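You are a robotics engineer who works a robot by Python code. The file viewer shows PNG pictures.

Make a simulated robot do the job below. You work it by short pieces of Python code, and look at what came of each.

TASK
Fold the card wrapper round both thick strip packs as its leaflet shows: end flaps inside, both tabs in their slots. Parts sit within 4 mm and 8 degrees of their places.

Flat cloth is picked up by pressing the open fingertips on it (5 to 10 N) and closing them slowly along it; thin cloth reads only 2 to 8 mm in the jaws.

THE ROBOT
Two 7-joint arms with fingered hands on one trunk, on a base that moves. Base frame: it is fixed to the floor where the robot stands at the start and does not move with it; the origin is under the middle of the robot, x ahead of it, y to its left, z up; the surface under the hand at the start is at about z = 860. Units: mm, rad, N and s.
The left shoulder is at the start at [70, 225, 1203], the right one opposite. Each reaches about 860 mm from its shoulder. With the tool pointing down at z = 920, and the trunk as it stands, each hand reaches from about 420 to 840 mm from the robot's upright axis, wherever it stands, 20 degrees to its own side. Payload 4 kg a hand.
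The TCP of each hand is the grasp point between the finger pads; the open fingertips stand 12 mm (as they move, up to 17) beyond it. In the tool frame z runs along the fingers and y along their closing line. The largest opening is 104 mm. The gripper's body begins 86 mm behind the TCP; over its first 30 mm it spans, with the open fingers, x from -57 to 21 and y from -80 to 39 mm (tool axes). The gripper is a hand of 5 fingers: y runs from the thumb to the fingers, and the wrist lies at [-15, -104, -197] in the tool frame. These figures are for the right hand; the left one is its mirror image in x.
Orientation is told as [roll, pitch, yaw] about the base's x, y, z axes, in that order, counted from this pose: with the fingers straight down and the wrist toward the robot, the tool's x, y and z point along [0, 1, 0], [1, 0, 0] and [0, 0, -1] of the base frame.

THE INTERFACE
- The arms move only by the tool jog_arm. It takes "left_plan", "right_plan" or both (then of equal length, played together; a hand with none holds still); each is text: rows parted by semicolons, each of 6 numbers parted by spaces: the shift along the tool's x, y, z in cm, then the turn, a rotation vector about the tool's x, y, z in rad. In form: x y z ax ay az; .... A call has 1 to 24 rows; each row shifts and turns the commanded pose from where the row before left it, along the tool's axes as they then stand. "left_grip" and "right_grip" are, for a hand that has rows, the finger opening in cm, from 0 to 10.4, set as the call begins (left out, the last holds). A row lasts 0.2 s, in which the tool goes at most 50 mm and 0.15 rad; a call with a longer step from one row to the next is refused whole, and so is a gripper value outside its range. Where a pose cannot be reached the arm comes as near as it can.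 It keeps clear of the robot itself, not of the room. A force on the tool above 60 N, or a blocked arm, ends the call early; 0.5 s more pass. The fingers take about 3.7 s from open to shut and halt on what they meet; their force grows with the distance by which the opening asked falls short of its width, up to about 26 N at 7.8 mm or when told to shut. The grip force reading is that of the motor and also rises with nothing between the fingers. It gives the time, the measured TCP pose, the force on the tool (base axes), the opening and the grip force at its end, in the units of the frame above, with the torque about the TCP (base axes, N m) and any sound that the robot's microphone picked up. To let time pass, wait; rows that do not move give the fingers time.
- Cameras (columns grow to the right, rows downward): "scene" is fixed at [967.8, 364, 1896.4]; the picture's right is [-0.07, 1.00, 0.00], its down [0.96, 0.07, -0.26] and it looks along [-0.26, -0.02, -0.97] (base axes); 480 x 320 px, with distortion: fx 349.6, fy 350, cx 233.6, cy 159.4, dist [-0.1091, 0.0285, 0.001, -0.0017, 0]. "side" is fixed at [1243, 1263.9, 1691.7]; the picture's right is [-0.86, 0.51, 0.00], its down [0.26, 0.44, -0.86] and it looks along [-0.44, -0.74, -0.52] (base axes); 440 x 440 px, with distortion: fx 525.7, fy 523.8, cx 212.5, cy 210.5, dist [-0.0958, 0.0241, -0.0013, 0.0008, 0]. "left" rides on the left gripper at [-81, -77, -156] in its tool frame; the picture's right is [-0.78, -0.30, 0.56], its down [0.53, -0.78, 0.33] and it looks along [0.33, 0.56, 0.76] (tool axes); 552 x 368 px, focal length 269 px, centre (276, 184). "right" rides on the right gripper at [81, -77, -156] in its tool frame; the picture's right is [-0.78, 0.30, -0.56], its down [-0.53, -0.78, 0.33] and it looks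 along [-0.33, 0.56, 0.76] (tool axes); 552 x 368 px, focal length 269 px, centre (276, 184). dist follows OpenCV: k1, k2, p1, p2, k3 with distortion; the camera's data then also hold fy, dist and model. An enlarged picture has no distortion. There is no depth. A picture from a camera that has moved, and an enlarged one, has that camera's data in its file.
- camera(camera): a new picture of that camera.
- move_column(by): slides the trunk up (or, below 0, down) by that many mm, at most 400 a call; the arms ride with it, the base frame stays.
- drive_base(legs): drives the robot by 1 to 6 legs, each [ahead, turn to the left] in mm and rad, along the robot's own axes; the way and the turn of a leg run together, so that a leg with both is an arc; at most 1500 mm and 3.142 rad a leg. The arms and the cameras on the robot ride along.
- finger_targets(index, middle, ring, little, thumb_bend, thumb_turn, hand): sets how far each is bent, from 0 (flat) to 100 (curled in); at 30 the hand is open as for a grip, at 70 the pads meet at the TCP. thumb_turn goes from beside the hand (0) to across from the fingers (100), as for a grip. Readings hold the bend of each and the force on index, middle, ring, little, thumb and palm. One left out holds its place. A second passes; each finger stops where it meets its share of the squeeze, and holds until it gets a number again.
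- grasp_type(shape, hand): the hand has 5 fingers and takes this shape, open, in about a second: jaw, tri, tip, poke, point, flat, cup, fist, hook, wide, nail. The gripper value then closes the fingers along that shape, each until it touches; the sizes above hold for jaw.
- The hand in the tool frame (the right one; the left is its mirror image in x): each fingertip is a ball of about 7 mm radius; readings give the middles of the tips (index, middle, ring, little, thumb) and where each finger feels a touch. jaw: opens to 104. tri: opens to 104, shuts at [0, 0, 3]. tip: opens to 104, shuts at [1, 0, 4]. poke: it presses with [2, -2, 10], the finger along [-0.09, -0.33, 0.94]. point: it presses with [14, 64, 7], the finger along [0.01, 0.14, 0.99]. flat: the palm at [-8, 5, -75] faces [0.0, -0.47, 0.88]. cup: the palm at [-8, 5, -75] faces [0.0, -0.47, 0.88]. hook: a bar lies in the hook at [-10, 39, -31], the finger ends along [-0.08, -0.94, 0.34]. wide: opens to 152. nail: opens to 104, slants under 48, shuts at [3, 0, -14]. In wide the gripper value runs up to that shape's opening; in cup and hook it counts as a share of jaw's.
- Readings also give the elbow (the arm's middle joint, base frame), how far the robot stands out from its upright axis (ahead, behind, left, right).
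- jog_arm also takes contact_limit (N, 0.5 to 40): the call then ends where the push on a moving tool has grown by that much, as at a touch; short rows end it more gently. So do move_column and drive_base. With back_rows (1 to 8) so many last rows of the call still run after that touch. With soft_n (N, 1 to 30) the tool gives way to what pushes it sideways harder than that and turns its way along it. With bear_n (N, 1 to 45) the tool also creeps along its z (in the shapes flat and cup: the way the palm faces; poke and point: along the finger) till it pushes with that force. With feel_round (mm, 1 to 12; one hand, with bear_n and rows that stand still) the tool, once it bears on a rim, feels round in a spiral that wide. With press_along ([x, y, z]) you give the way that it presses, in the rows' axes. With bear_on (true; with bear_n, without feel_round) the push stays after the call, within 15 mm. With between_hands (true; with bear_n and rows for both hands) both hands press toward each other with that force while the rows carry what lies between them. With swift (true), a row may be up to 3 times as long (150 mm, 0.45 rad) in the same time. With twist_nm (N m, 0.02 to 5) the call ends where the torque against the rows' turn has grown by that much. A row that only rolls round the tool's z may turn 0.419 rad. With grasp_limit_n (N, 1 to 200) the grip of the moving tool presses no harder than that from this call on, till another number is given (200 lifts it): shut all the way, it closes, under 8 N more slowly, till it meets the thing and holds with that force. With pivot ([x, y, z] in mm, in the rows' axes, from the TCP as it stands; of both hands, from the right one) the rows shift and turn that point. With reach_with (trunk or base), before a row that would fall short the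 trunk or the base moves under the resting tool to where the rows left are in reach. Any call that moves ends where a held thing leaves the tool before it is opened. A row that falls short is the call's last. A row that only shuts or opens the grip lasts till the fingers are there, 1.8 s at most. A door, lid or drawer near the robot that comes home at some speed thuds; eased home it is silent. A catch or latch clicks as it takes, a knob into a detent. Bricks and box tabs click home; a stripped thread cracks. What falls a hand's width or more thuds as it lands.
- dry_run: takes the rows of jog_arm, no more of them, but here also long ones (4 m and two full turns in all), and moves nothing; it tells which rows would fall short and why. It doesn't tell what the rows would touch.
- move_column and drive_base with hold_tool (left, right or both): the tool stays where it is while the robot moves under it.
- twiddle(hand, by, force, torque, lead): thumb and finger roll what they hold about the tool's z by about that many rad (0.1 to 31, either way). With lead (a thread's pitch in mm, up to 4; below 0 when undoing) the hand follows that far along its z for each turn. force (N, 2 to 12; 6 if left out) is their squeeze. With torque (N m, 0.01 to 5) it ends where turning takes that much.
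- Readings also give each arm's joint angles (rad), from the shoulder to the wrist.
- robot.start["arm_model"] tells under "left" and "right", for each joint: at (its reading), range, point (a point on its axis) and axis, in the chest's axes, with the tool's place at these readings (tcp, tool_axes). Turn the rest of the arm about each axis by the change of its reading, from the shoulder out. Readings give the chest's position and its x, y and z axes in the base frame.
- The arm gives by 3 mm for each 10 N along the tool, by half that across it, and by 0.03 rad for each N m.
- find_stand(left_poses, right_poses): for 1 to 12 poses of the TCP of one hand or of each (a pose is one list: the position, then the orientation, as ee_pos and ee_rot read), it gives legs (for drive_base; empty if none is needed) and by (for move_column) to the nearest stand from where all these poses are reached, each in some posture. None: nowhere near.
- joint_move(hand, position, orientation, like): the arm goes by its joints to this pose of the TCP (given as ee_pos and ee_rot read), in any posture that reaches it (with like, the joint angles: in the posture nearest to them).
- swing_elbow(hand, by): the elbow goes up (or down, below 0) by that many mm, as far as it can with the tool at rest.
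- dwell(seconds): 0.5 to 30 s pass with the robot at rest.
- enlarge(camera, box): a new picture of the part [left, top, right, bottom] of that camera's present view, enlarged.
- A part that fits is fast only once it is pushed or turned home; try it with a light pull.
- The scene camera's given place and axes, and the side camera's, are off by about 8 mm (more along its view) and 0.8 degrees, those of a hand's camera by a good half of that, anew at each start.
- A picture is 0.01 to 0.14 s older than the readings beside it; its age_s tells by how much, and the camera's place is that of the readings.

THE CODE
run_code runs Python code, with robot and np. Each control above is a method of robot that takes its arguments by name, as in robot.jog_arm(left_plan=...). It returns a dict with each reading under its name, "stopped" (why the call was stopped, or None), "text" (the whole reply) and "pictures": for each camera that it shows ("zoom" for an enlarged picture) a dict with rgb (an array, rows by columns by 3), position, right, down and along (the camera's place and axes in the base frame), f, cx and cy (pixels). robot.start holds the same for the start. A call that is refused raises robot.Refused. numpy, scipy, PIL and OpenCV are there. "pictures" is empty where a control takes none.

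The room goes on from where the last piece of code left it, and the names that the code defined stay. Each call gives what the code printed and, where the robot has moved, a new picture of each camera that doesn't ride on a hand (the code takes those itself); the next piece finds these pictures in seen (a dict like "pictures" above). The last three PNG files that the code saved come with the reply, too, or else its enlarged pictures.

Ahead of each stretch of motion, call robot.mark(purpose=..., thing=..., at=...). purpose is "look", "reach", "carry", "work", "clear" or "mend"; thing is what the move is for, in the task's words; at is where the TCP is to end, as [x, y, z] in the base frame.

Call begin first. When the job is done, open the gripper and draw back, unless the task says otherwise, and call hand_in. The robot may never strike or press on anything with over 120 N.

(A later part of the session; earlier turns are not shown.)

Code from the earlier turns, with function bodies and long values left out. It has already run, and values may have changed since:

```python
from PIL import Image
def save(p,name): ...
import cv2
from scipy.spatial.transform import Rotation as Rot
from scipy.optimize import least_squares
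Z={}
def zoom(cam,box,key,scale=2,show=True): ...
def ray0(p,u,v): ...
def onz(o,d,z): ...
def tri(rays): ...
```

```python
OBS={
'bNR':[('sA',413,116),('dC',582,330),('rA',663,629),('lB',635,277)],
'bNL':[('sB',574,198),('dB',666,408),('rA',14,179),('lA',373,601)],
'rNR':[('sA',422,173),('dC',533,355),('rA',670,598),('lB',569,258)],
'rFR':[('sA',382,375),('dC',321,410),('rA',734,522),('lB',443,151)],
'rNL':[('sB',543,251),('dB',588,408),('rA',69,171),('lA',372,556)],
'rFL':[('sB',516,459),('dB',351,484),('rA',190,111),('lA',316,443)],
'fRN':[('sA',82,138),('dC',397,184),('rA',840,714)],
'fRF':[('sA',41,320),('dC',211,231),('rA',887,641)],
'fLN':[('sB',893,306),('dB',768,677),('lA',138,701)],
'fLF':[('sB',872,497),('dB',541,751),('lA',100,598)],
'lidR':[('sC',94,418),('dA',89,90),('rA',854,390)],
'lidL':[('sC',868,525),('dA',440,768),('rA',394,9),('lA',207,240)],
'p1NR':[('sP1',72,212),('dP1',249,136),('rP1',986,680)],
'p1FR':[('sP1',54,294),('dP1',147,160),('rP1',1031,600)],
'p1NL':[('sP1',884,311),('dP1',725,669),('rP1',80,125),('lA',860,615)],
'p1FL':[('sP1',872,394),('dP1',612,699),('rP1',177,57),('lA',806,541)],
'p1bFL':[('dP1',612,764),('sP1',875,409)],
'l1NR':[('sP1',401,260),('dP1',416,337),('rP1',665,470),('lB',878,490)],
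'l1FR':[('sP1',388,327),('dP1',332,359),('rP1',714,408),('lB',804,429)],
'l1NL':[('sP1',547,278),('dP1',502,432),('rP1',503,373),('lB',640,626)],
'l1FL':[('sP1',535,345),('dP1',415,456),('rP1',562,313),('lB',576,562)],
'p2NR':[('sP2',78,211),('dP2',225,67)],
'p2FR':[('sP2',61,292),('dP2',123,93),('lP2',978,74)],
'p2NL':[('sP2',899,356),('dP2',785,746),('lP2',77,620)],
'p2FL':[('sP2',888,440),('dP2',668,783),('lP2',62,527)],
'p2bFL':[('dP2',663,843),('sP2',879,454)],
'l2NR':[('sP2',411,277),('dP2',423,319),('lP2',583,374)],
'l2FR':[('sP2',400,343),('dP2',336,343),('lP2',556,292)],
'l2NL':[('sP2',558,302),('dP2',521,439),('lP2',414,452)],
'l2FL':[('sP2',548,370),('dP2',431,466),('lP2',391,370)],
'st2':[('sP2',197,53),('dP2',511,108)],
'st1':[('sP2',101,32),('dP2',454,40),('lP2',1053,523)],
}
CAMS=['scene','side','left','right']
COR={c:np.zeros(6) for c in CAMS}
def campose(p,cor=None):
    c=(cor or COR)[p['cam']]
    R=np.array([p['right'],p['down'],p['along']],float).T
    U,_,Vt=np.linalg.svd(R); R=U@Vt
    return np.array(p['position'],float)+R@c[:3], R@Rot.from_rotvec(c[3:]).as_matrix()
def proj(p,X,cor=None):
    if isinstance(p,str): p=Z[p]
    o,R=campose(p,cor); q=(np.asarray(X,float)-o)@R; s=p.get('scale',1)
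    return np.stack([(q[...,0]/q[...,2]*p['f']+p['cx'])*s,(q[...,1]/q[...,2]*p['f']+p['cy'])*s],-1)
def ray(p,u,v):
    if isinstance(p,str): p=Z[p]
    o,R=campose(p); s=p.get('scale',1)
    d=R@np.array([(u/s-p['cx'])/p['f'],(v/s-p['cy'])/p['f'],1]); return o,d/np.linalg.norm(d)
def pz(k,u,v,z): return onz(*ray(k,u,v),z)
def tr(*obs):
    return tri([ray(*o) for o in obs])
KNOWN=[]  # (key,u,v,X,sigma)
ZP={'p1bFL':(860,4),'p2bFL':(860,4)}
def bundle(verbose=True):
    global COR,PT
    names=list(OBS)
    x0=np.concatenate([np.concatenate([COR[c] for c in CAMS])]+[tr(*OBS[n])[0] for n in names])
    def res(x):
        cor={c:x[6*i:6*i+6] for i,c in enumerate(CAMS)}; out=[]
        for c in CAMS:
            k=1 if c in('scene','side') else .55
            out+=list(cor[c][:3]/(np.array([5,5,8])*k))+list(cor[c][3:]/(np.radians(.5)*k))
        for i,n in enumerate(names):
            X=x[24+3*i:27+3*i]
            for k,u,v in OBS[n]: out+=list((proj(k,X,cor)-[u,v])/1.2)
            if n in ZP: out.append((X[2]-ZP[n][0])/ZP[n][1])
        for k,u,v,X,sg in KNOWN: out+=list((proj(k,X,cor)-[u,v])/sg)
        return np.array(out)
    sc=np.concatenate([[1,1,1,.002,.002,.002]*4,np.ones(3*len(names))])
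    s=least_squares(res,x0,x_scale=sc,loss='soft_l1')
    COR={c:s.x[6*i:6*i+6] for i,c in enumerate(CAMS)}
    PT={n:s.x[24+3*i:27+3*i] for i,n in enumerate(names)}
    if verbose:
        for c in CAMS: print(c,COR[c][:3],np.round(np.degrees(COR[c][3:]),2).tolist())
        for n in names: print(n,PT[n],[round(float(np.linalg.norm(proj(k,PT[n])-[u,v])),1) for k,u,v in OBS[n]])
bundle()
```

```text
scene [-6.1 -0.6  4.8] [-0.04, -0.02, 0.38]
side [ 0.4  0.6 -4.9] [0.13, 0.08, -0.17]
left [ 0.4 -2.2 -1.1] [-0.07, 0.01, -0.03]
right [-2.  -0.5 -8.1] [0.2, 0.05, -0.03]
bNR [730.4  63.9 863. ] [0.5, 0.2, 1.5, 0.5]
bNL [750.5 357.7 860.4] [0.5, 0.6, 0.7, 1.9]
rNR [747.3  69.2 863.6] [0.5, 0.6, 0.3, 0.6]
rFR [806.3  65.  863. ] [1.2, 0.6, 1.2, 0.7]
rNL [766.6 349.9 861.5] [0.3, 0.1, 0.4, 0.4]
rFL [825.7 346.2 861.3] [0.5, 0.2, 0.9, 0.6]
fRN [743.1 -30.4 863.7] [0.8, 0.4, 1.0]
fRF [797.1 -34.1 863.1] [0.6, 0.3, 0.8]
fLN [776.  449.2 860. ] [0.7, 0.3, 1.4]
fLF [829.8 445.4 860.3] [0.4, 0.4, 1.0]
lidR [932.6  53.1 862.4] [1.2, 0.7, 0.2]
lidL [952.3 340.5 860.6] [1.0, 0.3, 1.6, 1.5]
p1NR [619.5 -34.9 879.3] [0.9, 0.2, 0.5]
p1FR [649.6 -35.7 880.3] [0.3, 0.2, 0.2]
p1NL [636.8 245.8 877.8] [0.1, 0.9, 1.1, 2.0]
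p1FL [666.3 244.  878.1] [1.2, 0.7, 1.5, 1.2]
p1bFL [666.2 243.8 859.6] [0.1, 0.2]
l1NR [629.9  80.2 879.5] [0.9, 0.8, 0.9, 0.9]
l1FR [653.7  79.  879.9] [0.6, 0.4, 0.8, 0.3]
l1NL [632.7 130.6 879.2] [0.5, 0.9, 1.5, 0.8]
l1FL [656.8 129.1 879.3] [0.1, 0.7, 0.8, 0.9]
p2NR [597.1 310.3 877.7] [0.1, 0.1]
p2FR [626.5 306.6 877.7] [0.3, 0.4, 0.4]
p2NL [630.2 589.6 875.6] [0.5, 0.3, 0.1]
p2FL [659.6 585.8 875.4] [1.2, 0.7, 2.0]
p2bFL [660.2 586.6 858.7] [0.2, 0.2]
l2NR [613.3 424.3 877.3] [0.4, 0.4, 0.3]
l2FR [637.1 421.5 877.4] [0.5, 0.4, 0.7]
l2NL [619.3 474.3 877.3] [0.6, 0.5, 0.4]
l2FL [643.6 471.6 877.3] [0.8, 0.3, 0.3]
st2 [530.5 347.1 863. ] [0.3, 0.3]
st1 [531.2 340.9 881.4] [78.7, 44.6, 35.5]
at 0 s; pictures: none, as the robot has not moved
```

```python
del OBS['st1']
LEVEL=[['bNR','bNL','rNR','rFR','rNL','rFL'],[n for n in OBS if n[0] in 'pl' and n[1] in '12' and 'b' not in n]]
def bundle(verbose=True):
    global COR,PT
    names=list(OBS); idx={n:i for i,n in enumerate(names)}
    x0=np.concatenate([np.concatenate([COR[c] for c in CAMS])]+[tr(*OBS[n])[0] for n in names])
    def res(x):
        cor={c:x[6*i:6*i+6] for i,c in enumerate(CAMS)}; out=[]
        P=x[24:].reshape(-1,3)
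        for c in CAMS:
            k=1 if c in('scene','side') else .55
            out+=list(cor[c][:3]/(np.array([5,5,8])*k))+list(cor[c][3:]/(np.radians(.5)*k))
        for i,n in enumerate(names):
            X=P[i]
            for k,u,v in OBS[n]: out+=list((proj(k,X,cor)-[u,v])/Z[k].get('sig',1.5))
            if n in ZP: out.append((X[2]-ZP[n][0])/ZP[n][1])
        for g in LEVEL:
            z=np.array([P[idx[n],2] for n in g]); out+=list((z-z.mean())/.3)
        for k,u,v,X,sg in KNOWN: out+=list((proj(k,X,cor)-[u,v])/sg)
        return np.array(out)
    sc=np.concatenate([[1,1,1,.002,.002,.002]*4,np.ones(3*len(names))])
    s=least_squares(res,x0,x_scale=sc)
    COR={c:s.x[6*i:6*i+6] for i,c in enumerate(CAMS)}
    PT={n:s.x[24+3*i:27+3*i] for i,n in enumerate(names)}
    if verbose:
        for c in CAMS: print(c,COR[c][:3],np.round(np.degrees(COR[c][3:]),2).tolist())
        for n in names: print(n,PT[n],[round(float(np.linalg.norm(proj(k,PT[n])-[u,v])),1) for k,u,v in OBS[n]])
bundle()
def wframe():
    C=np.mean([PT[n] for n in ['rNR','rFR','rNL','rFL']],0)
    e=(PT['rNL']+PT['rFL']-PT['rNR']-PT['rFR']); yaw=np.arctan2(-e[0],e[1])
    return C,yaw
WC,WY=wframe(); print(WC,np.degrees(WY))
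def Rz(a): return Rot.from_rotvec([0,0,a]).as_matrix()
def toW(X): return (np.asarray(X)-WC)@Rz(WY)
def frW(x): return WC+np.asarray(x,float)@Rz(WY).T
for n in list(OBS)[:12]: print(n,toW(PT[n]))
for nm,o in {'slotR a':('sA',527,161),'slotR b':('sA',525,173),'slotR c':('sA',739,188),'slotR d':('sA',737,201),'slotL a':('sB',227,182),'slotL b':('sB',226,195),'slotL c':('sB',444,210),'slotL d':('sB',443,223),
 'notch RN':('sA',403,158),'notch RF':('sA',356,385),'crease2 RN':('sA',322,149),'crease2 RF':('sA',279,374),'notch LN':('sB',570,242),'notch LF':('sB',537,476),'cr2 LN':('sB',648,253),'cr2 LF':('sB',623,485),
 'back2 R':('sC',137,172),'back2 L':('sC',910,265),'lid2 R':('sC',100,348),'lid2 L':('sC',885,452),'tabR a':('sC',182,431),'tabR b':('sC',186,438),'tabR c':('sC',338,459),'tabR d':('sC',343,454),'tabL a':('sC',614,491),'tabL b':('sC',619,498),'tabL c':('sC',772,519),'tabL d':('sC',778,513),
 'table edge':('sA',0,510),'table edge2':('sB',960,608)}.items(): print(nm,toW(pz(*o,WC[2])))
```

```text
scene [-6.8 -0.5  5.3] [-0.1, 0.18, 0.22]
side [ 0.6 -3.3 -5.9] [-0.16, 0.09, -0.36]
left [ 0.1 -1.9  0.5] [-0.17, -0.18, 0.15]
right [-2.3 -0.8 -5.7] [0.25, -0.29, 0.08]
bNR [731.4  66.5 859.7] [0.7, 0.3, 1.5, 0.8]
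bNL [751.3 360.8 859.5] [0.6, 1.6, 1.5, 1.5]
rNR [748.3  71.7 859.9] [0.5, 0.8, 0.3, 1.3]
rFR [807.3  67.7 859.7] [1.4, 0.4, 1.2, 1.1]
rNL [767.3 353.  859.9] [0.4, 0.7, 0.5, 0.7]
rFL [826.4 349.4 859.8] [0.5, 0.3, 0.9, 0.9]
fRN [744.3 -28.  859.7] [0.9, 0.5, 1.0]
fRF [798.3 -31.6 859.1] [0.6, 0.3, 0.9]
fLN [776.6 452.3 859.2] [0.8, 0.4, 1.4]
fLF [830.4 448.6 859.4] [0.6, 0.5, 0.9]
lidR [933.7  56.  859. ] [0.7, 0.5, 0.1]
lidL [953.  343.8 859. ] [1.0, 0.1, 1.7, 1.0]
p1NR [620.6 -32.4 876. ] [0.7, 1.4, 1.4]
p1FR [650.6 -33.6 876.2] [0.5, 0.1, 0.5]
p1NL [637.6 248.6 876. ] [0.2, 1.6, 0.7, 1.6]
p1FL [667.1 246.8 876.1] [1.0, 0.4, 1.3, 1.5]
p1bFL [667.1 246.6 857.5] [0.1, 0.1]
l1NR [630.9  82.6 876.2] [1.1, 1.2, 0.7, 1.0]
l1FR [654.7  81.4 876.3] [0.5, 0.9, 1.3, 0.2]
l1NL [633.6 133.2 876.2] [0.6, 1.4, 1.3, 1.1]
l1FL [657.7 131.7 876.2] [0.2, 0.6, 0.6, 0.9]
p2NR [597.9 313.1 876.1] [0.3, 0.3]
p2FR [627.3 309.5 876.1] [0.4, 0.4, 0.2]
p2NL [630.8 592.5 876. ] [0.9, 0.8, 0.4]
p2FL [660.1 588.8 875.9] [1.4, 0.9, 2.3]
p2bFL [660.6 589.6 858.7] [0.1, 0.1]
l2NR [613.9 427.3 876.2] [0.3, 0.5, 0.4]
l2FR [637.7 424.4 876.3] [0.4, 0.6, 0.5]
l2NL [619.9 477.2 876.4] [0.9, 1.0, 1.3]
l2FL [644.2 474.5 876.4] [1.0, 0.6, 1.0]
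st2 [531.2 349.8 861.5] [0.2, 0.2]
[787.4 210.4 859.8] -3.8704007493243595
bNR [ -46.1 -147.3   -0.1]
bNL [-46.1 147.6  -0.4]
rNR [ -29.6 -141.     0.1]
rFR [  29.6 -141.1   -0.1]
rNL [-29.6 140.8   0.1]
rFL [ 29.6 141.3  -0.1]
fRN [ -26.9 -240.8   -0.1]
fRF [  27.2 -240.7   -0.7]
fLN [-27.1 240.6  -0.7]
fLF [ 26.8 240.6  -0.4]
lidR [ 156.4 -144.2   -0.9]
lidL [156.3 144.2  -0.8]
slotR a [ -37.3 -111.7    0. ]
slotR b [ -33.7 -111.6    0. ]
slotR c [-37.6 -49.5   0. ]
slotR d [-33.7 -49.4   0. ]
slotL a [-37.3  49.4   0. ]
slotL b [-33.6  49.7   0. ]
slotL c [-37.5 111.6   0. ]
slotL d [-33.8 111.8   0. ]
notch RN [ -33.3 -147.5    0. ]
notch RF [  33.7 -147.5    0. ]
crease2 RN [ -32.8 -171.3    0. ]
crease2 RF [  33.5 -169.9    0. ]
notch LN [-33.2 148.2   0. ]
notch LF [ 33.7 147.6   0. ]
cr2 LN [-33.  170.4   0. ]
cr2 LF [ 33.  171.7   0. ]
back2 R [  64.7 -146.9    0. ]
back2 L [ 60.4 147.1   0. ]
lid2 R [ 130.9 -147.1    0. ]
lid2 L [129.4 147.1   0. ]
tabR a [ 156.5 -110.8    0. ]
tabR b [ 158.8 -108.9    0. ]
tabR c [158.7 -52.    0. ]
tabR d [156.7 -50.5   0. ]
tabL a [156.5  50.5   0. ]
tabL b [158.7  52.7   0. ]
tabL c [158.6 109.4   0. ]
tabL d [156.2 111.2   0. ]
table edge [  82.1 -239.8    0. ]
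table edge2 [ 54.2 268.    0. ]
at 0 s; pictures: none, as the robot has not moved
```

```python
zoom('scene',[0,0,240,160],'sT1'); zoom('scene',[200,0,440,160],'sT2'); zoom('side',[170,80,440,350],'dT')
```

```text
at 0 s; pictures: sT1.png, sT2.png, dT.png
```

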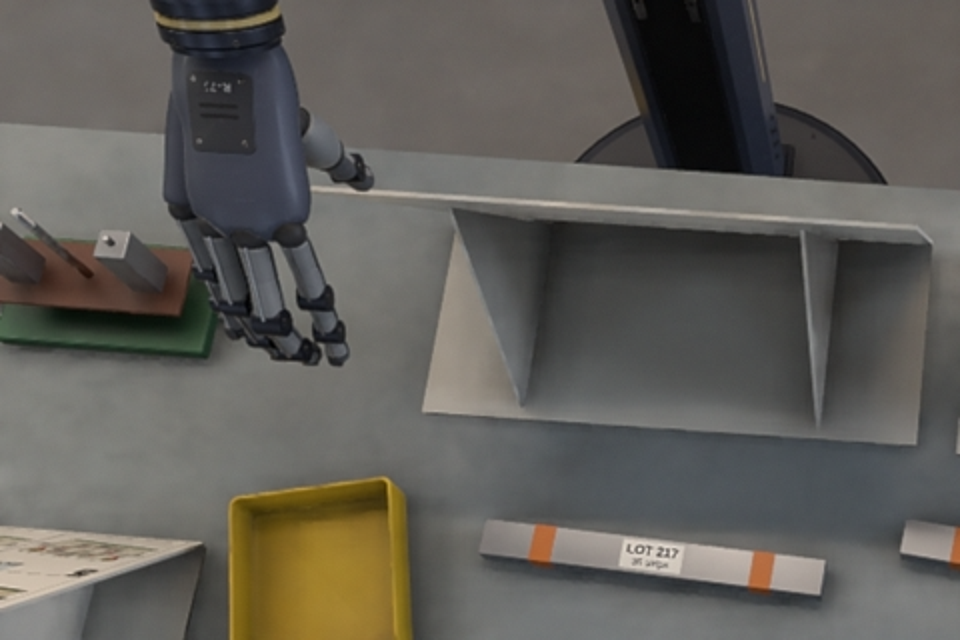

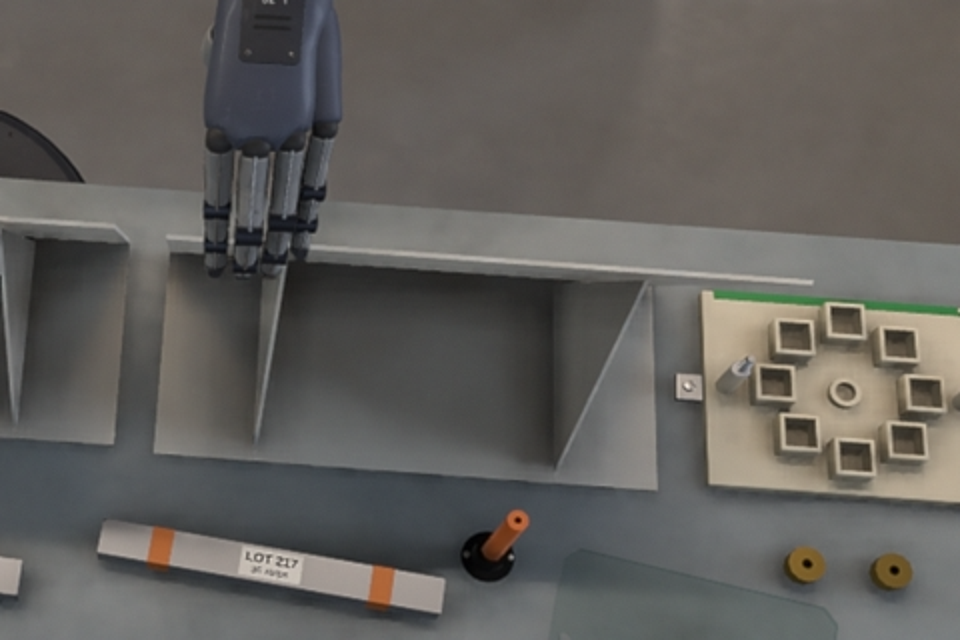

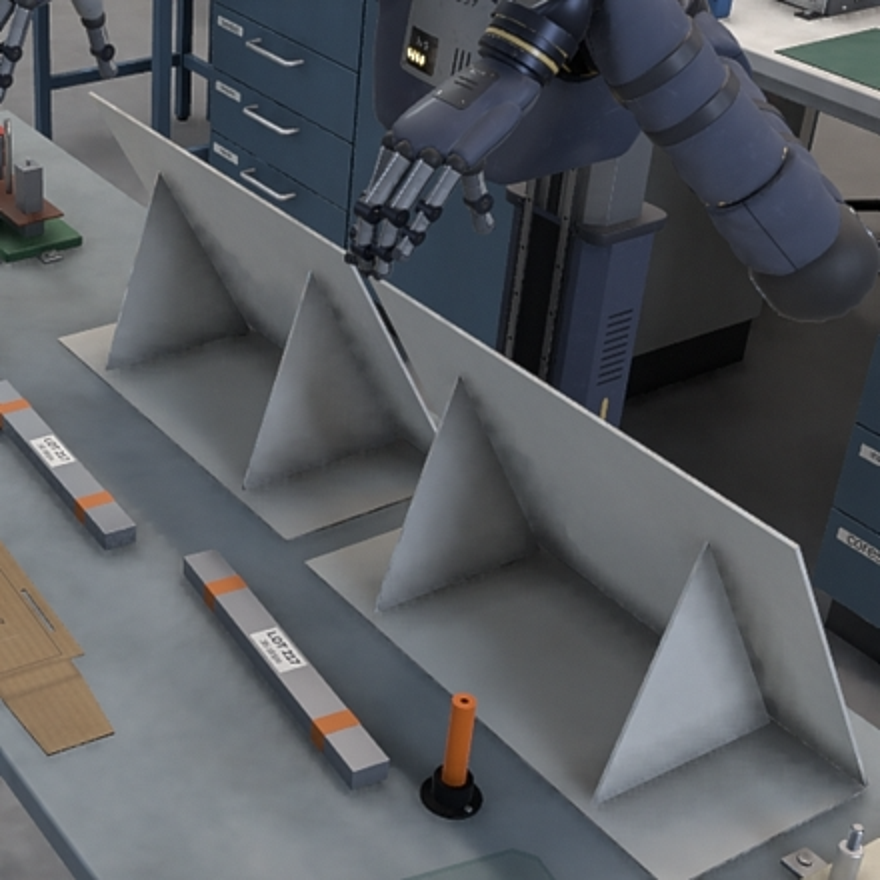

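```python
zoom('scene',[0,0,480,320],'sAll'); zoom('side',[0,0,440,440],'dAll'); zoom('right',[0,0,552,368],'rAll'); zoom('left',[0,0,552,368],'lAll',show=False)
```

```text
at 0 s; pictures: sAll.png, dAll.png, rAll.png
```

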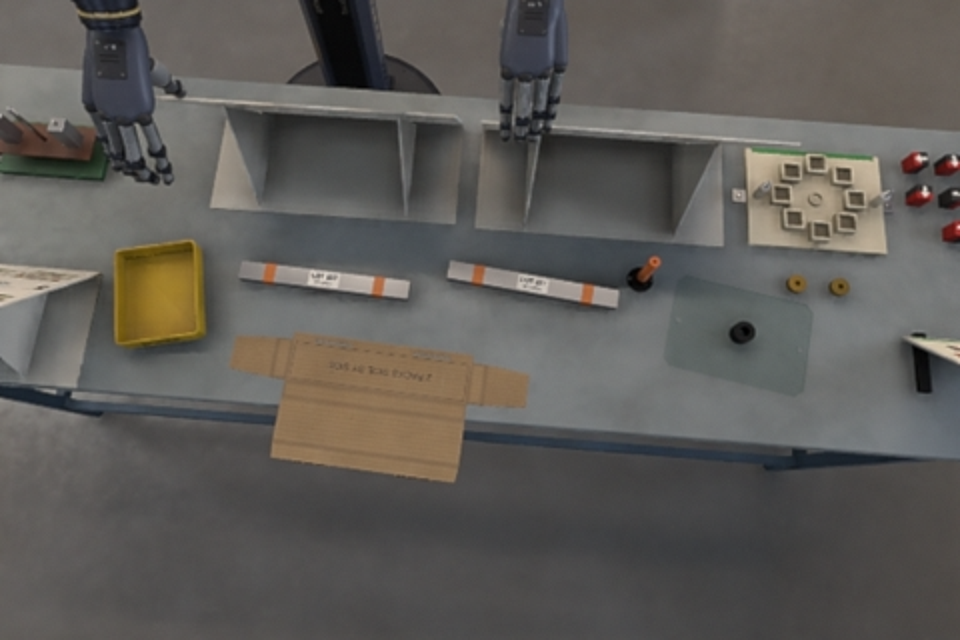

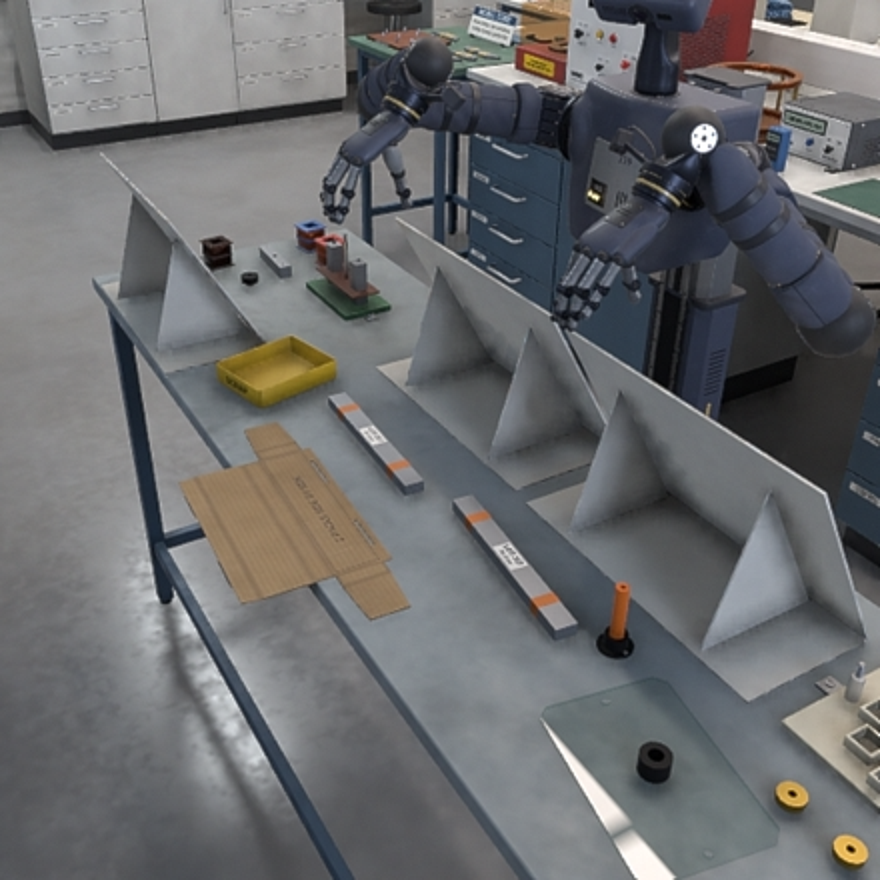

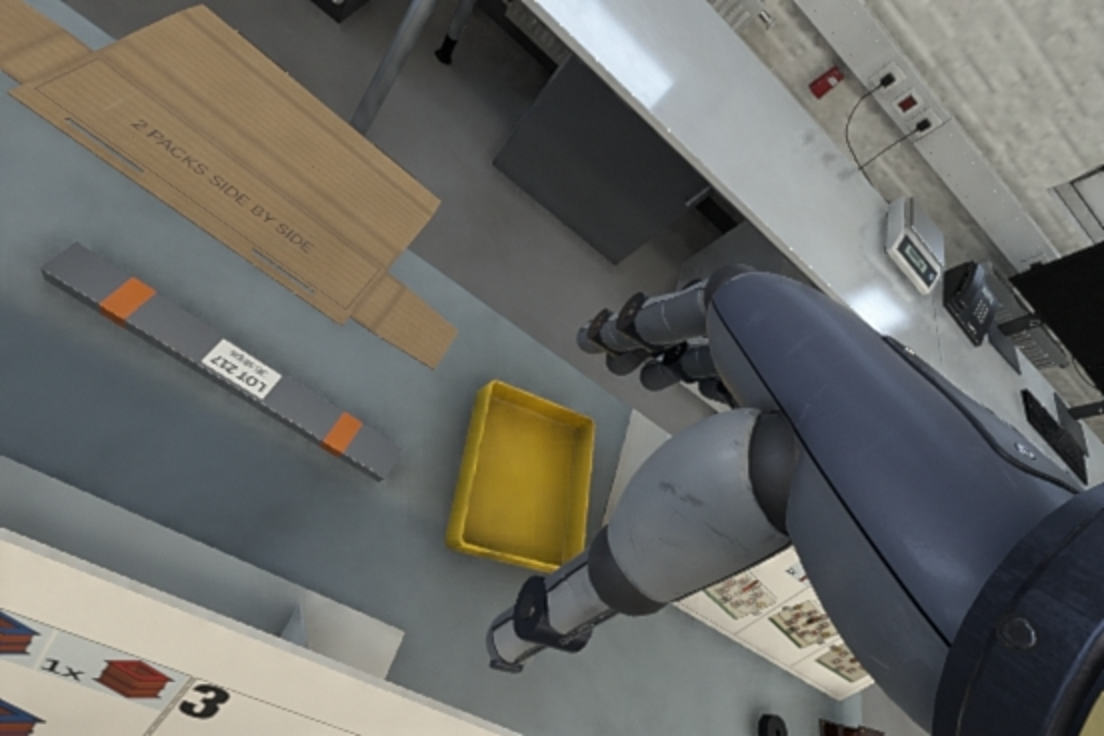

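```python
print('stand2 top L',tr(('sT2',811,282),('dT',799,545)))
print('stand2 top R',tr(('sT2',168,235),('lP2',655,340)))
print('stand1 top L',tr(('sT1',916,226),('lP2',963,208)))
print('stand1 top R',tr(('sT1',300,188),('dT',91,94)))
print('stand2 foot',pz('dT',866,787,859),pz('sT2',657,489,861),pz('sT2',168,254,860))
for n,o in {'near1':('sAll',0,66),'near2':('sAll',960,131),'far1':('sAll',0,381),'far2':('sAll',960,459),'cornerFR':('dAll',94,279),'cornerNR':('dAll',348,230),'post':('sT2',488,556),'tray':('sAll',203,335),'tray2':('sAll',198,243)}.items(): print(n,pz(*o,858))
print('post top',tr(('sT2',519,520),('dT',464,700)))
for n,o in {'leg':('dAll',165,600),'cab1':('dAll',53,148),'cab2':('dAll',342,113),'deskcab':('rAll',495,163),'deskcab2':('rAll',614,263),'chair':('rAll',442,60),'leg2':('sAll',775,470),'leg3':('sAll',95,414),'floor':('sAll',480,640),'floor2':('sAll',0,640),'floor3':('sAll',960,640),'lcab':('lAll',540,178),'lcab2':('lAll',425,265),'back':('dAll',790,385)}.items(): print(n,pz(*o,0))
```

```text
stand2 top L (array([ 493. ,  772.6, 1124.4]), [np.float64(1.1834647196056631), np.float64(1.1834647196057122)])
stand2 top R (array([ 489.4,  351. , 1126.3]), [np.float64(0.5962174023656545), np.float64(0.5962174023658656)])
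stand1 top L (array([ 484.1,  315.7, 1126.8]), [np.float64(0.5809494121918082), np.float64(0.5809494121916744)])
stand1 top R (array([ 486. ,  -94.6, 1128.4]), [np.float64(1.589086093764082), np.float64(1.5890860937640816)])
stand2 foot [340.4 773.1 859. ] [535.4 772.5 861. ] [341.9 350.8 860. ]
near1 [ 268.7 -539.7  858. ]
near2 [ 285.3 1204.2  858. ]
far1 [ 843.9 -394.5  858. ]
far2 [ 865.7 1129.4  858. ]
cornerFR [ 842.7 -737.1  858. ]
cornerNR [ 262.8 -728.8  858. ]
post [603.  631.7 858. ]
tray [747.1 -82.4 858. ]
tray2 [ 588.3 -118.   858. ]
post top (array([604.6, 631.2, 948.9]), [np.float64(0.07924521609814203), np.float64(0.07924521609810457)])
leg [ 813.9 -709.5    0. ]
cab1 [  133.9 -4767.2     0. ]
cab2 [-1650.3 -4646.8     0. ]
deskcab [2061.3  -24.5    0. ]
deskcab2 [2045.5 -604.9    0. ]
chair [2316.9  324.2    0. ]
leg2 [ 848.  1240.9    0. ]
leg3 [ 819.2 -719.9    0. ]
floor [1344.4  430.1    0. ]
floor2 [1428.4 -845.4    0. ]
floor3 [1260.3 1709.     0. ]
lcab [2141.8  651.9    0. ]
lcab2 [2200.7 1281.3    0. ]
back [-1386.8  -698.4     0. ]
at 0 s; pictures: none, as the robot has not moved
```

```python
zoom('right',[225,280,317,341],'t1'); zoom('right',[280,138,372,199],'t2'); zoom('side',[262,110,335,183],'t3')
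```

```text
at 0 s; pictures: t1.png, t2.png, t3.png
```

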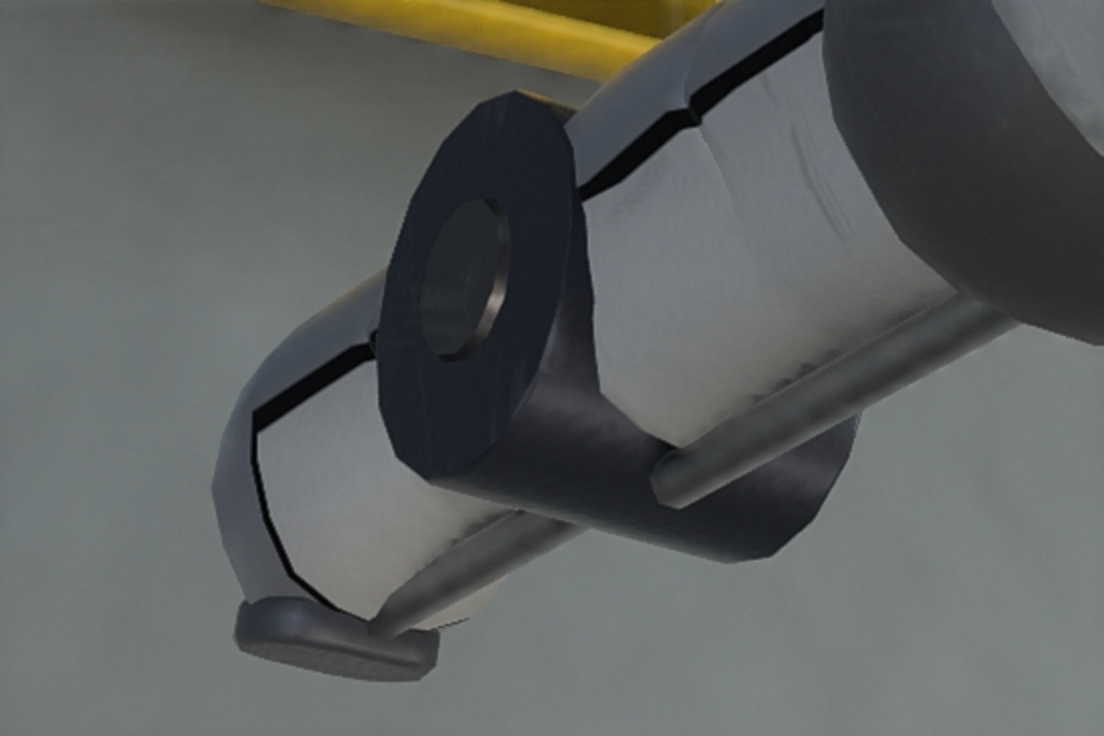

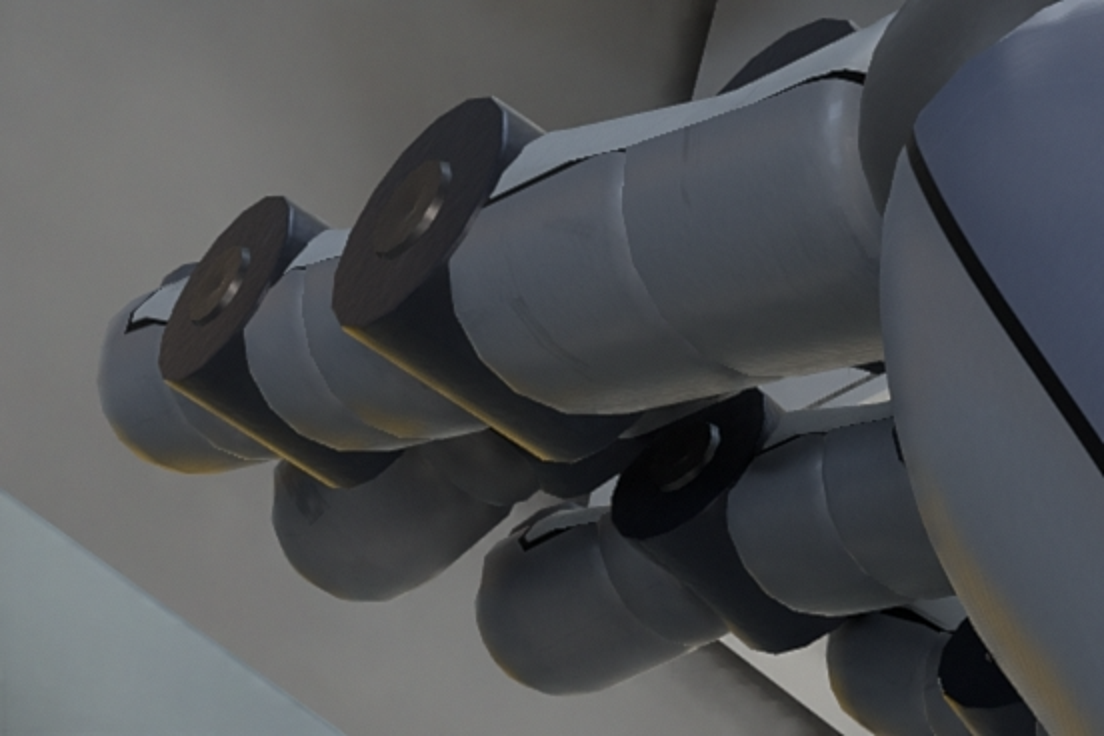

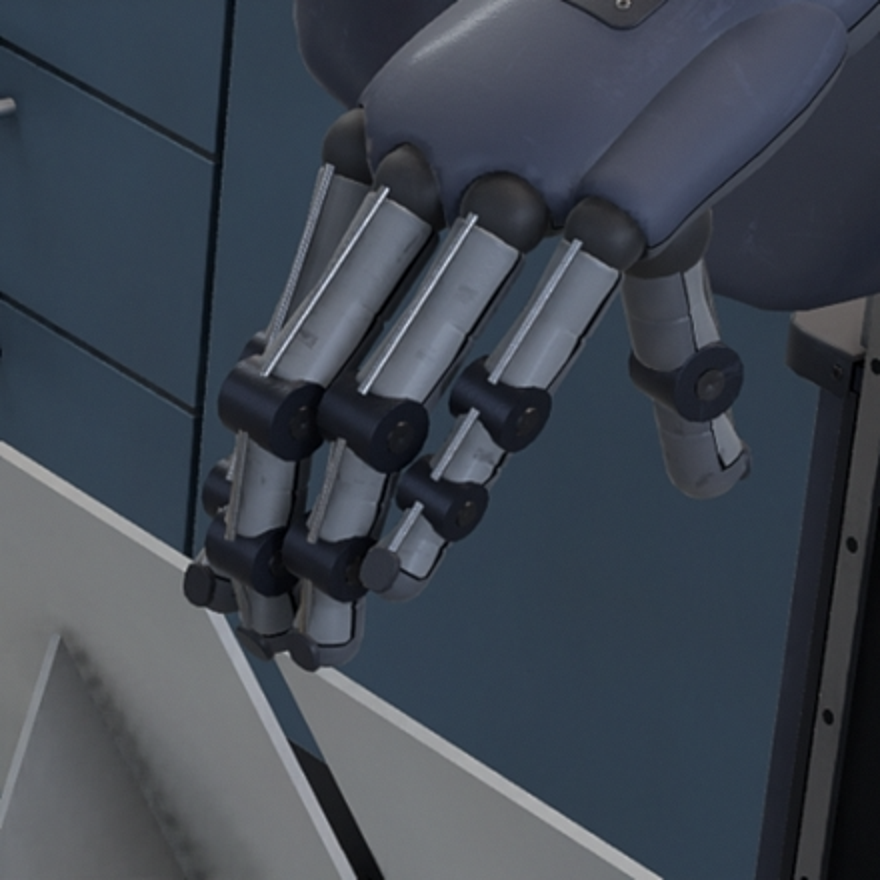

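```python
AM=robot.start['arm_model']
R0=np.array([[0,1,0],[1,0,0],[0,0,-1]],float).T
def rpy2R(r): return Rot.from_euler('xyz',r).as_matrix()@R0
def R2rpy(R): return Rot.from_matrix(R@R0.T).as_euler('xyz')
def fk(h,q):
    m=AM[h]; R=np.eye(3); t=np.zeros(3); pts=[]
    for i in range(7):
        p=np.array(m['point'][i]); a=np.array(m['axis'][i]); a=a/np.linalg.norm(a)
        pts.append(R@p+t)
        Ri=Rot.from_rotvec(a*(q[i]-m['at'][i])).as_matrix()
        t=t+R@(p-Ri@p); R=R@Ri
    return R@np.array(m['tcp'])+t, R@np.array(m['tool_axes']).T, np.array(pts)
def ik(h,P,R,q0):
    lo,hi=np.array(AM[h]['range']).T; q0=np.clip(q0,lo+.021,hi-.021)
    def res(q):
        p,Rq,_=fk(h,q); return np.concatenate([p-P,200*Rot.from_matrix(Rq@R.T).as_rotvec(),1.5*(q-q0)])
    s=least_squares(res,q0,bounds=(lo+.02,hi-.02),max_nfev=60); return s.x,np.linalg.norm(s.fun[:6])
S=robot.start
for h in ['left','right']:
    print(fk(h,S[h+'_joint angles'])[0]+S['chest position'],S[h+'_ee_pos'])
for zc in [1203,1290]:
  for h,sg in [('left',1),('right',-1)]:
    q=np.array(S[h+'_joint angles'])
    for P in [(600,sg*200,1000),(700,sg*(110 if sg>0 else 230),868),(550,0,870),(550,sg*235,860),(550,sg*150,940),(550,sg*85,880),(310,sg*80,900),(310,sg*80,825),(480,sg*80,870)]:
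        q,e=ik(h,np.array(P)-[0,0,zc],R0,q); print(zc,h,P,np.round(q,2).tolist(),round(e,1),fk(h,q)[2][3]+[0,0,zc])
print('blue cab',pz('dAll',845,545,0),pz('dAll',880,580,0),'bench',pz('dAll',800,190,850),pz('dAll',880,215,850),pz('dAll',468,72,900))
# leaflet view for a base turn
LF=np.array([[490,351,1126],[493,773,1124],[341,773,860],[342,351,860]],float)
for c in ['lAll','rAll']:
  for a in [25,35,45,55,65]:
    X=(LF-[0,0,80])@Rz(np.radians(a)); print(c,a,(proj(c,X)/2).round().tolist())
```

```text
[ 470.3  388.7 1163.9] [470.6, 390.5, 1162.5]
[ 562.5  -27.9 1175. ] [562.4, -26.9, 1174.5]
1203 left (600, 200, 1000) [0.91, 0.6, -0.66, 1.81, 0.63, -1.64, 0.68] 0.0 [ 299.7  401.5 1044.4]
1203 left (700, 110, 868) [0.94, 0.26, -0.84, 1.19, 0.41, -1.23, 0.66] 0.0 [ 338.2  293.9 1023. ]
1203 left (550, 0, 870) [0.74, 0.19, -0.97, 1.71, 0.19, -1.6, 0.98] 0.0 [299.1 271.  969.6]
1203 left (550, 235, 860) [0.56, 0.78, -0.71, 1.91, 0.51, -1.3, 0.77] 0.0 [ 211.7  447.7 1004.5]
1203 left (550, 150, 940) [0.77, 0.58, -0.77, 1.98, 0.49, -1.63, 0.85] 0.0 [ 277.9  392.9 1008.9]
1203 left (550, 85, 880) [0.72, 0.42, -0.91, 1.86, 0.32, -1.56, 0.94] 0.0 [282.1 345.9 980.6]
1203 left (310, 80, 900) [1.08, 0.48, -1.68, 2.49, 0.46, -1.99, 1.84] 21.4 [ 335.5  359.1 1059.4]
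1203 left (310, 80, 825) [0.99, 0.58, -1.9, 2.43, 0.16, -1.79, 1.88] 0.0 [ 305.9  388.5 1039.6]
1203 left (480, 80, 870) [1.22, 0.62, -1.65, 2.08, 0.53, -1.44, 1.57] 0.0 [ 332.4  400.3 1105.5]
1203 right (600, -200, 1000) [1.38, 0.83, -1.34, 1.81, -2.21, 1.32, -2.14] 0.0 [ 302.9 -456.2 1162.9]
1203 right (700, -230, 868) [1.22, 0.63, -1.41, 1.24, -2.26, 0.93, -2.36] 0.0 [ 332.4 -403.6 1111. ]
1203 right (550, 0, 870) [1.14, 0.33, -1.47, 1.71, -2.61, 1.45, -1.75] 0.0 [ 360.4 -313.7 1072.7]
1203 right (550, -235, 860) [1.11, 0.97, -1.45, 1.91, -2.5, 1.07, -1.99] 0.0 [ 252.3 -486.3 1114.6]
1203 right (550, -150, 940) [1.26, 0.78, -1.41, 1.98, -2.4, 1.36, -1.92] 0.0 [ 307.5 -443.2 1130.6]
1203 right (550, -85, 880) [1.17, 0.58, -1.48, 1.86, -2.55, 1.37, -1.8] 0.0 [ 334.7 -389.7 1093.4]
1203 right (310, -80, 900) [1.09, 0.48, -1.69, 2.49, -2.67, 1.99, -1.29] 21.2 [ 336.2 -358.8 1060. ]
1203 right (310, -80, 825) [1.28, 0.45, -2.17, 2.43, -2.84, 1.72, -0.97] 0.1 [ 358.2 -352.8 1104. ]
1203 right (480, -80, 870) [1.51, 0.56, -1.97, 2.08, -2.51, 1.3, -1.35] 0.0 [ 358.5 -384.5 1178.5]
1290 left (600, 200, 1000) [0.73, 0.6, -0.69, 1.77, 0.52, -1.46, 0.68] 0.0 [ 268.8  400.  1092.7]
1290 left (700, 110, 868) [0.84, 0.19, -0.84, 1.0, 0.33, -1.02, 0.65] 0.0 [ 323.1  273.2 1083.3]
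1290 left (550, 0, 870) [0.59, 0.16, -0.96, 1.55, 0.04, -1.39, 0.96] 0.0 [ 261.3  261.2 1023.2]
1290 left (550, 235, 860) [0.45, 0.72, -0.76, 1.74, 0.38, -1.1, 0.78] 0.0 [ 193.9  432.1 1064.5]
1290 left (550, 150, 940) [0.6, 0.56, -0.8, 1.88, 0.35, -1.43, 0.85] 0.0 [ 243.4  388.3 1061.2]
1290 left (550, 85, 880) [0.57, 0.39, -0.91, 1.71, 0.18, -1.36, 0.92] 0.0 [ 247.9  336.  1034.8]
1290 left (310, 80, 900) [0.16, 0.55, -1.14, 2.4, -0.23, -1.72, 1.16] 0.0 [ 125.9  380.4 1003.9]
1290 left (310, 80, 825) [0.11, 0.58, -1.18, 2.2, -0.31, -1.48, 1.26] 0.0 [ 107.4  389.3 1005.9]
1290 left (480, 80, 870) [0.46, 0.46, -0.98, 1.92, 0.09, -1.43, 1.04] 0.0 [ 213.2  356.2 1022.8]
1290 right (600, -200, 1000) [1.25, 0.82, -1.43, 1.77, -2.36, 1.16, -2.07] 0.0 [ 297.7 -453.5 1217.9]
1290 right (700, -230, 868) [1.12, 0.55, -1.48, 1.06, -2.32, 0.75, -2.34] 0.0 [ 333.7 -379.6 1164.4]
1290 right (550, 0, 870) [1.0, 0.3, -1.52, 1.55, -2.76, 1.29, -1.73] 0.0 [ 340.4 -303.  1116.8]
1290 right (550, -235, 860) [0.98, 0.89, -1.53, 1.74, -2.67, 0.92, -1.9] 0.0 [ 255.5 -469.6 1167.3]
1290 right (550, -150, 940) [1.12, 0.75, -1.48, 1.88, -2.58, 1.22, -1.86] 0.0 [ 299.4 -435.8 1179.5]
1290 right (550, -85, 880) [1.03, 0.54, -1.53, 1.71, -2.71, 1.22, -1.76] 0.0 [ 321.2 -377.8 1139.1]
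1290 right (310, -80, 900) [1.31, 0.4, -2.24, 2.4, -2.84, 1.68, -0.89] 0.1 [ 366.1 -340.4 1199.5]
1290 right (310, -80, 825) [1.37, 0.15, -2.55, 2.19, -2.84, 1.51, -0.57] 2.5 [ 388.3 -262.1 1209.4]
1290 right (480, -80, 870) [1.66, 0.25, -2.48, 1.92, -2.62, 1.01, -0.87] 0.0 [ 392.6 -295.  1304.3]
blue cab [-833.6   -4.8    0. ] [-794.2  138.6    0. ] bench [-890.4 -426.5  850. ] [-914.2 -198.9  850. ] [ -742.7 -1786.6   900. ]
lAll 25 [[539.0, 4.0], [219.0, 126.0], [292.0, 237.0], [535.0, 223.0]]
lAll 35 [[669.0, -98.0], [268.0, 50.0], [320.0, 181.0], [585.0, 181.0]]
lAll 45 [[878.0, -233.0], [330.0, -29.0], [356.0, 129.0], [652.0, 142.0]]
lAll 55 [[1275.0, -455.0], [412.0, -117.0], [403.0, 79.0], [745.0, 104.0]]
lAll 65 [[2315.0, -987.0], [531.0, -228.0], [464.0, 28.0], [874.0, 68.0]]
rAll 25 [[105.0, 166.0], [-183.0, -219.0], [-230.0, 28.0], [-16.0, 286.0]]
rAll 35 [[202.0, 210.0], [47.0, -96.0], [-54.0, 57.0], [59.0, 293.0]]
rAll 45 [[272.0, 258.0], [179.0, -14.0], [62.0, 87.0], [116.0, 309.0]]
rAll 55 [[327.0, 311.0], [266.0, 52.0], [144.0, 119.0], [162.0, 331.0]]
rAll 65 [[372.0, 371.0], [330.0, 112.0], [206.0, 153.0], [198.0, 360.0]]
at 0 s; pictures: none, as the robot has not moved
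```

```python
def st(r,hands=('left','right')):
    global S
    S=r
    print('t',r.get('t'),'stopped:',r['stopped'],'base',r.get('robot x, y, heading'),'chest',r.get('chest position'))
    for h in hands:
        print(h,'pos',r[h+'_ee_pos'],'rot',r[h+'_ee_rot'],'F',r[h+'_wrist_force'],'T',r[h+'_ft_torque'],'w',r[h+'_grip_width'],'gf',r[h+'_grasp_force'],'ff',r[h+'_finger forces'],'q',r[h+'_joint angles'])
    for k in r:
        if k not in robot.start and k!='pictures': print('  ',k,r[k])
robot.mark(purpose='reach',thing='strip packs, from the free side of the table',at=[382,414,1255])
r=robot.move_column(by=80); st(r)
r=robot.drive_base(legs=[[0,0.87]]); st(r); print(r['pictures'].keys())
zoom('right',[0,0,552,368],'r1'); zoom('left',[0,0,552,368],'l1')
```

```text
t 1.5 stopped: None base [-0.1, -2.9, -0.003] chest [0.6, 0.3, 1281.8]
left pos [471.4, 390.2, 1242.0] rot [0.002, 0.002, 0.001] F [1.2, -0.3, 0.0] T [-0.02, -0.01, -0.02] w 103.8 gf 0.1 ff [0.0, 0.0, 0.0, 0.0, 0.0, 0.0] q [0.916, 1.155, -0.173, 1.997, 1.246, -1.836, 0.475]
right pos [562.1, -25.2, 1255.1] rot [0.0, 0.002, 0.0] F [-0.4, -0.6, -0.7] T [0.0, 0.02, 0.0] w 103.8 gf 0.1 ff [0.1, 0.1, 0.2, 0.0, 0.1, 0.0] q [1.716, 0.344, -1.222, 1.658, -2.032, 1.758, -1.955]
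t 4.3 stopped: None base [0.5, -0.7, 0.87] chest [0.6, 0.2, 1281.9]
left pos [7.2, 610.7, 1242.3] rot [0.0, 0.0, 0.869] F [0.9, -0.1, 0.4] T [0.02, 0.0, 0.01] w 103.8 gf 0.1 ff [0.0, 0.0, 0.0, 0.0, 0.0, 0.1] q [0.92, 1.154, -0.175, 1.997, 1.246, -1.838, 0.476]
right pos [383.0, 412.3, 1254.9] rot [0.002, 0.0, 0.867] F [-0.1, 0.1, 0.3] T [0.0, 0.02, 0.03] w 103.8 gf 0.0 ff [0.0, 0.0, 0.0, 0.0, 0.0, 0.1] q [1.717, 0.346, -1.222, 1.66, -2.03, 1.759, -1.955]
dict_keys([])
at 4 s; pictures: scene, side, r1.png, l1.png
```

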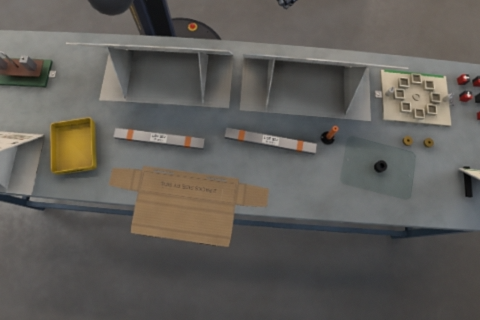

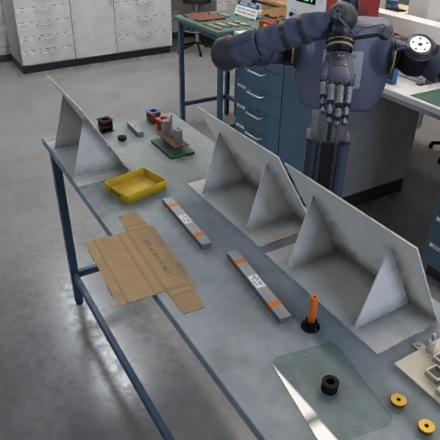

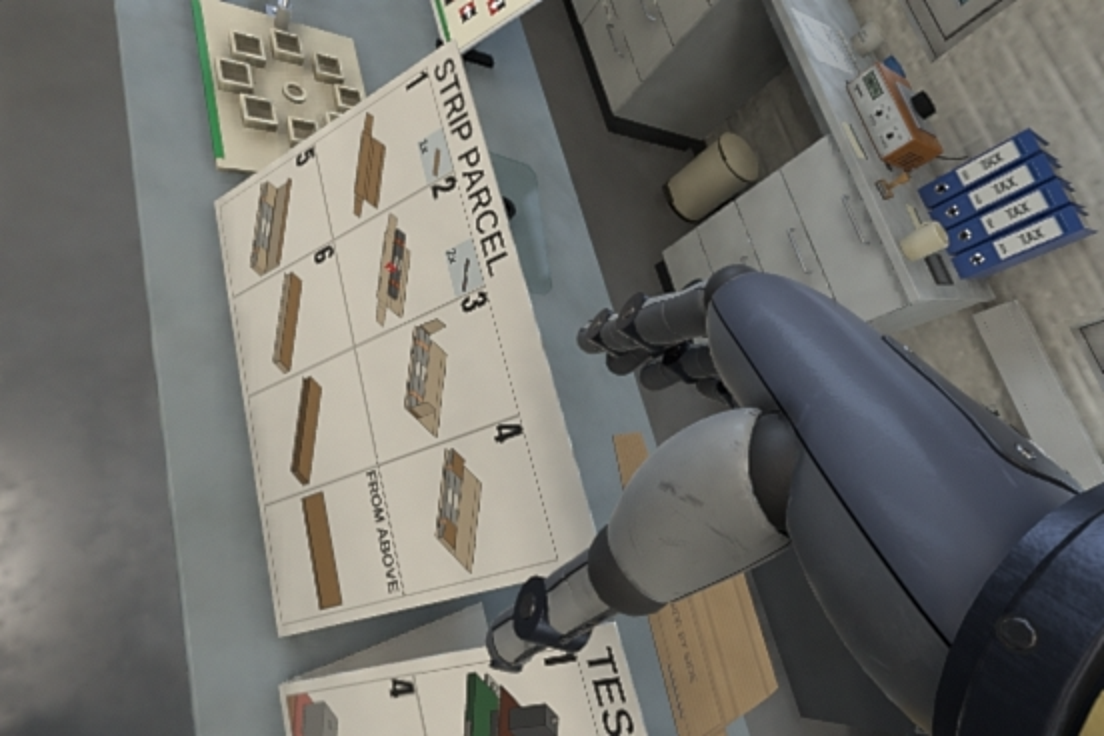

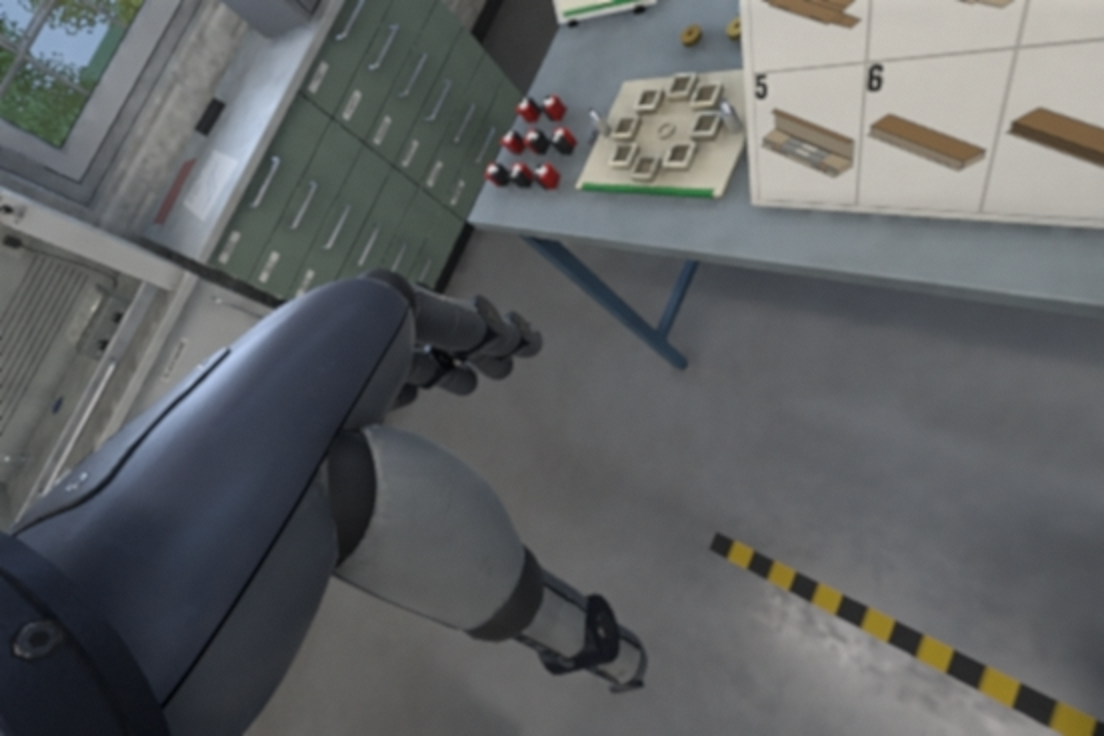

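```python
def rectify(keys,O,ex,ey,W,H,res,name=None):
    g=np.stack(np.meshgrid((np.arange(int(W*res))+.5)/res,(np.arange(int(H*res))+.5)/res),-1)
    X=np.asarray(O,float)+g[...,:1]*np.asarray(ex,float)+g[...,1:]*np.asarray(ey,float)
    out=np.zeros(X.shape,np.uint8)
    for k in keys:
        p=Z[k]; uv=(proj(k,X)/p['scale']-.5).astype(np.float32); h,w=p['rgb'].shape[:2]
        im=cv2.remap(p['rgb'].astype(np.uint8),uv[...,0],uv[...,1],cv2.INTER_CUBIC)
        m=(uv[...,0]>1)&(uv[...,0]<w-2)&(uv[...,1]>1)&(uv[...,1]<h-2); out[m]=im[m]
    if name: Image.fromarray(out).save(name)
    return out
ks=['r1']
for i,b in enumerate([[90,78,195,148],[95,128,200,198],[100,180,205,250],[110,240,215,310],[150,100,255,170],[160,152,265,222],[175,218,280,288],[135,45,240,115]]):
    zoom('right',b,'lf%d'%i,show=False); ks.append('lf%d'%i)
ey=np.array([-150,0,-266.]);ey/=np.linalg.norm(ey)
rectify(ks,[493,773,1124],[0,-1,0],ey,422,305,3.6,'leaf.png')
for n,o in {'green cab':('l1',472,228),'green cab2':('l1',443,290),'cab3':('l1',478,38),'cab4':('l1',500,0),'leg':('l1',683,366),'cabA':('r1',608,130),'cabB':('r1',563,0),'cabC':('r1',657,266),'bin':('r1',672,205)}.items(): print(n,pz(*o,0))
print('table corner',pz('l1',468,222,858),'counter',pz('l1',210,265,900),pz('l1',345,0,900),pz('l1',160,290,900),pz('l1',280,305,900))
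```

```text
green cab [ 681.2 2420.9    0. ]
green cab2 [ 377.1 2420.1    0. ]
cab3 [1780.5 3092.8    0. ]
cab4 [2017.2 3059.9    0. ]
leg [ 338.  1224.1    0. ]
cabA [2126.1 1923.8    0. ]
cabB [2132.9 2701.1    0. ]
cabC [2132.7 1208.7    0. ]
bin [2403.1 1547.5    0. ]
table corner [ 287.2 1260.4  858. ] counter [  52.8 2175.1  900. ] [ 911.9 2199.2  900. ] [ -73.4 2466.6  900. ] [  28.2 1676.5  900. ]
at 4 s; pictures: leaf.png
```

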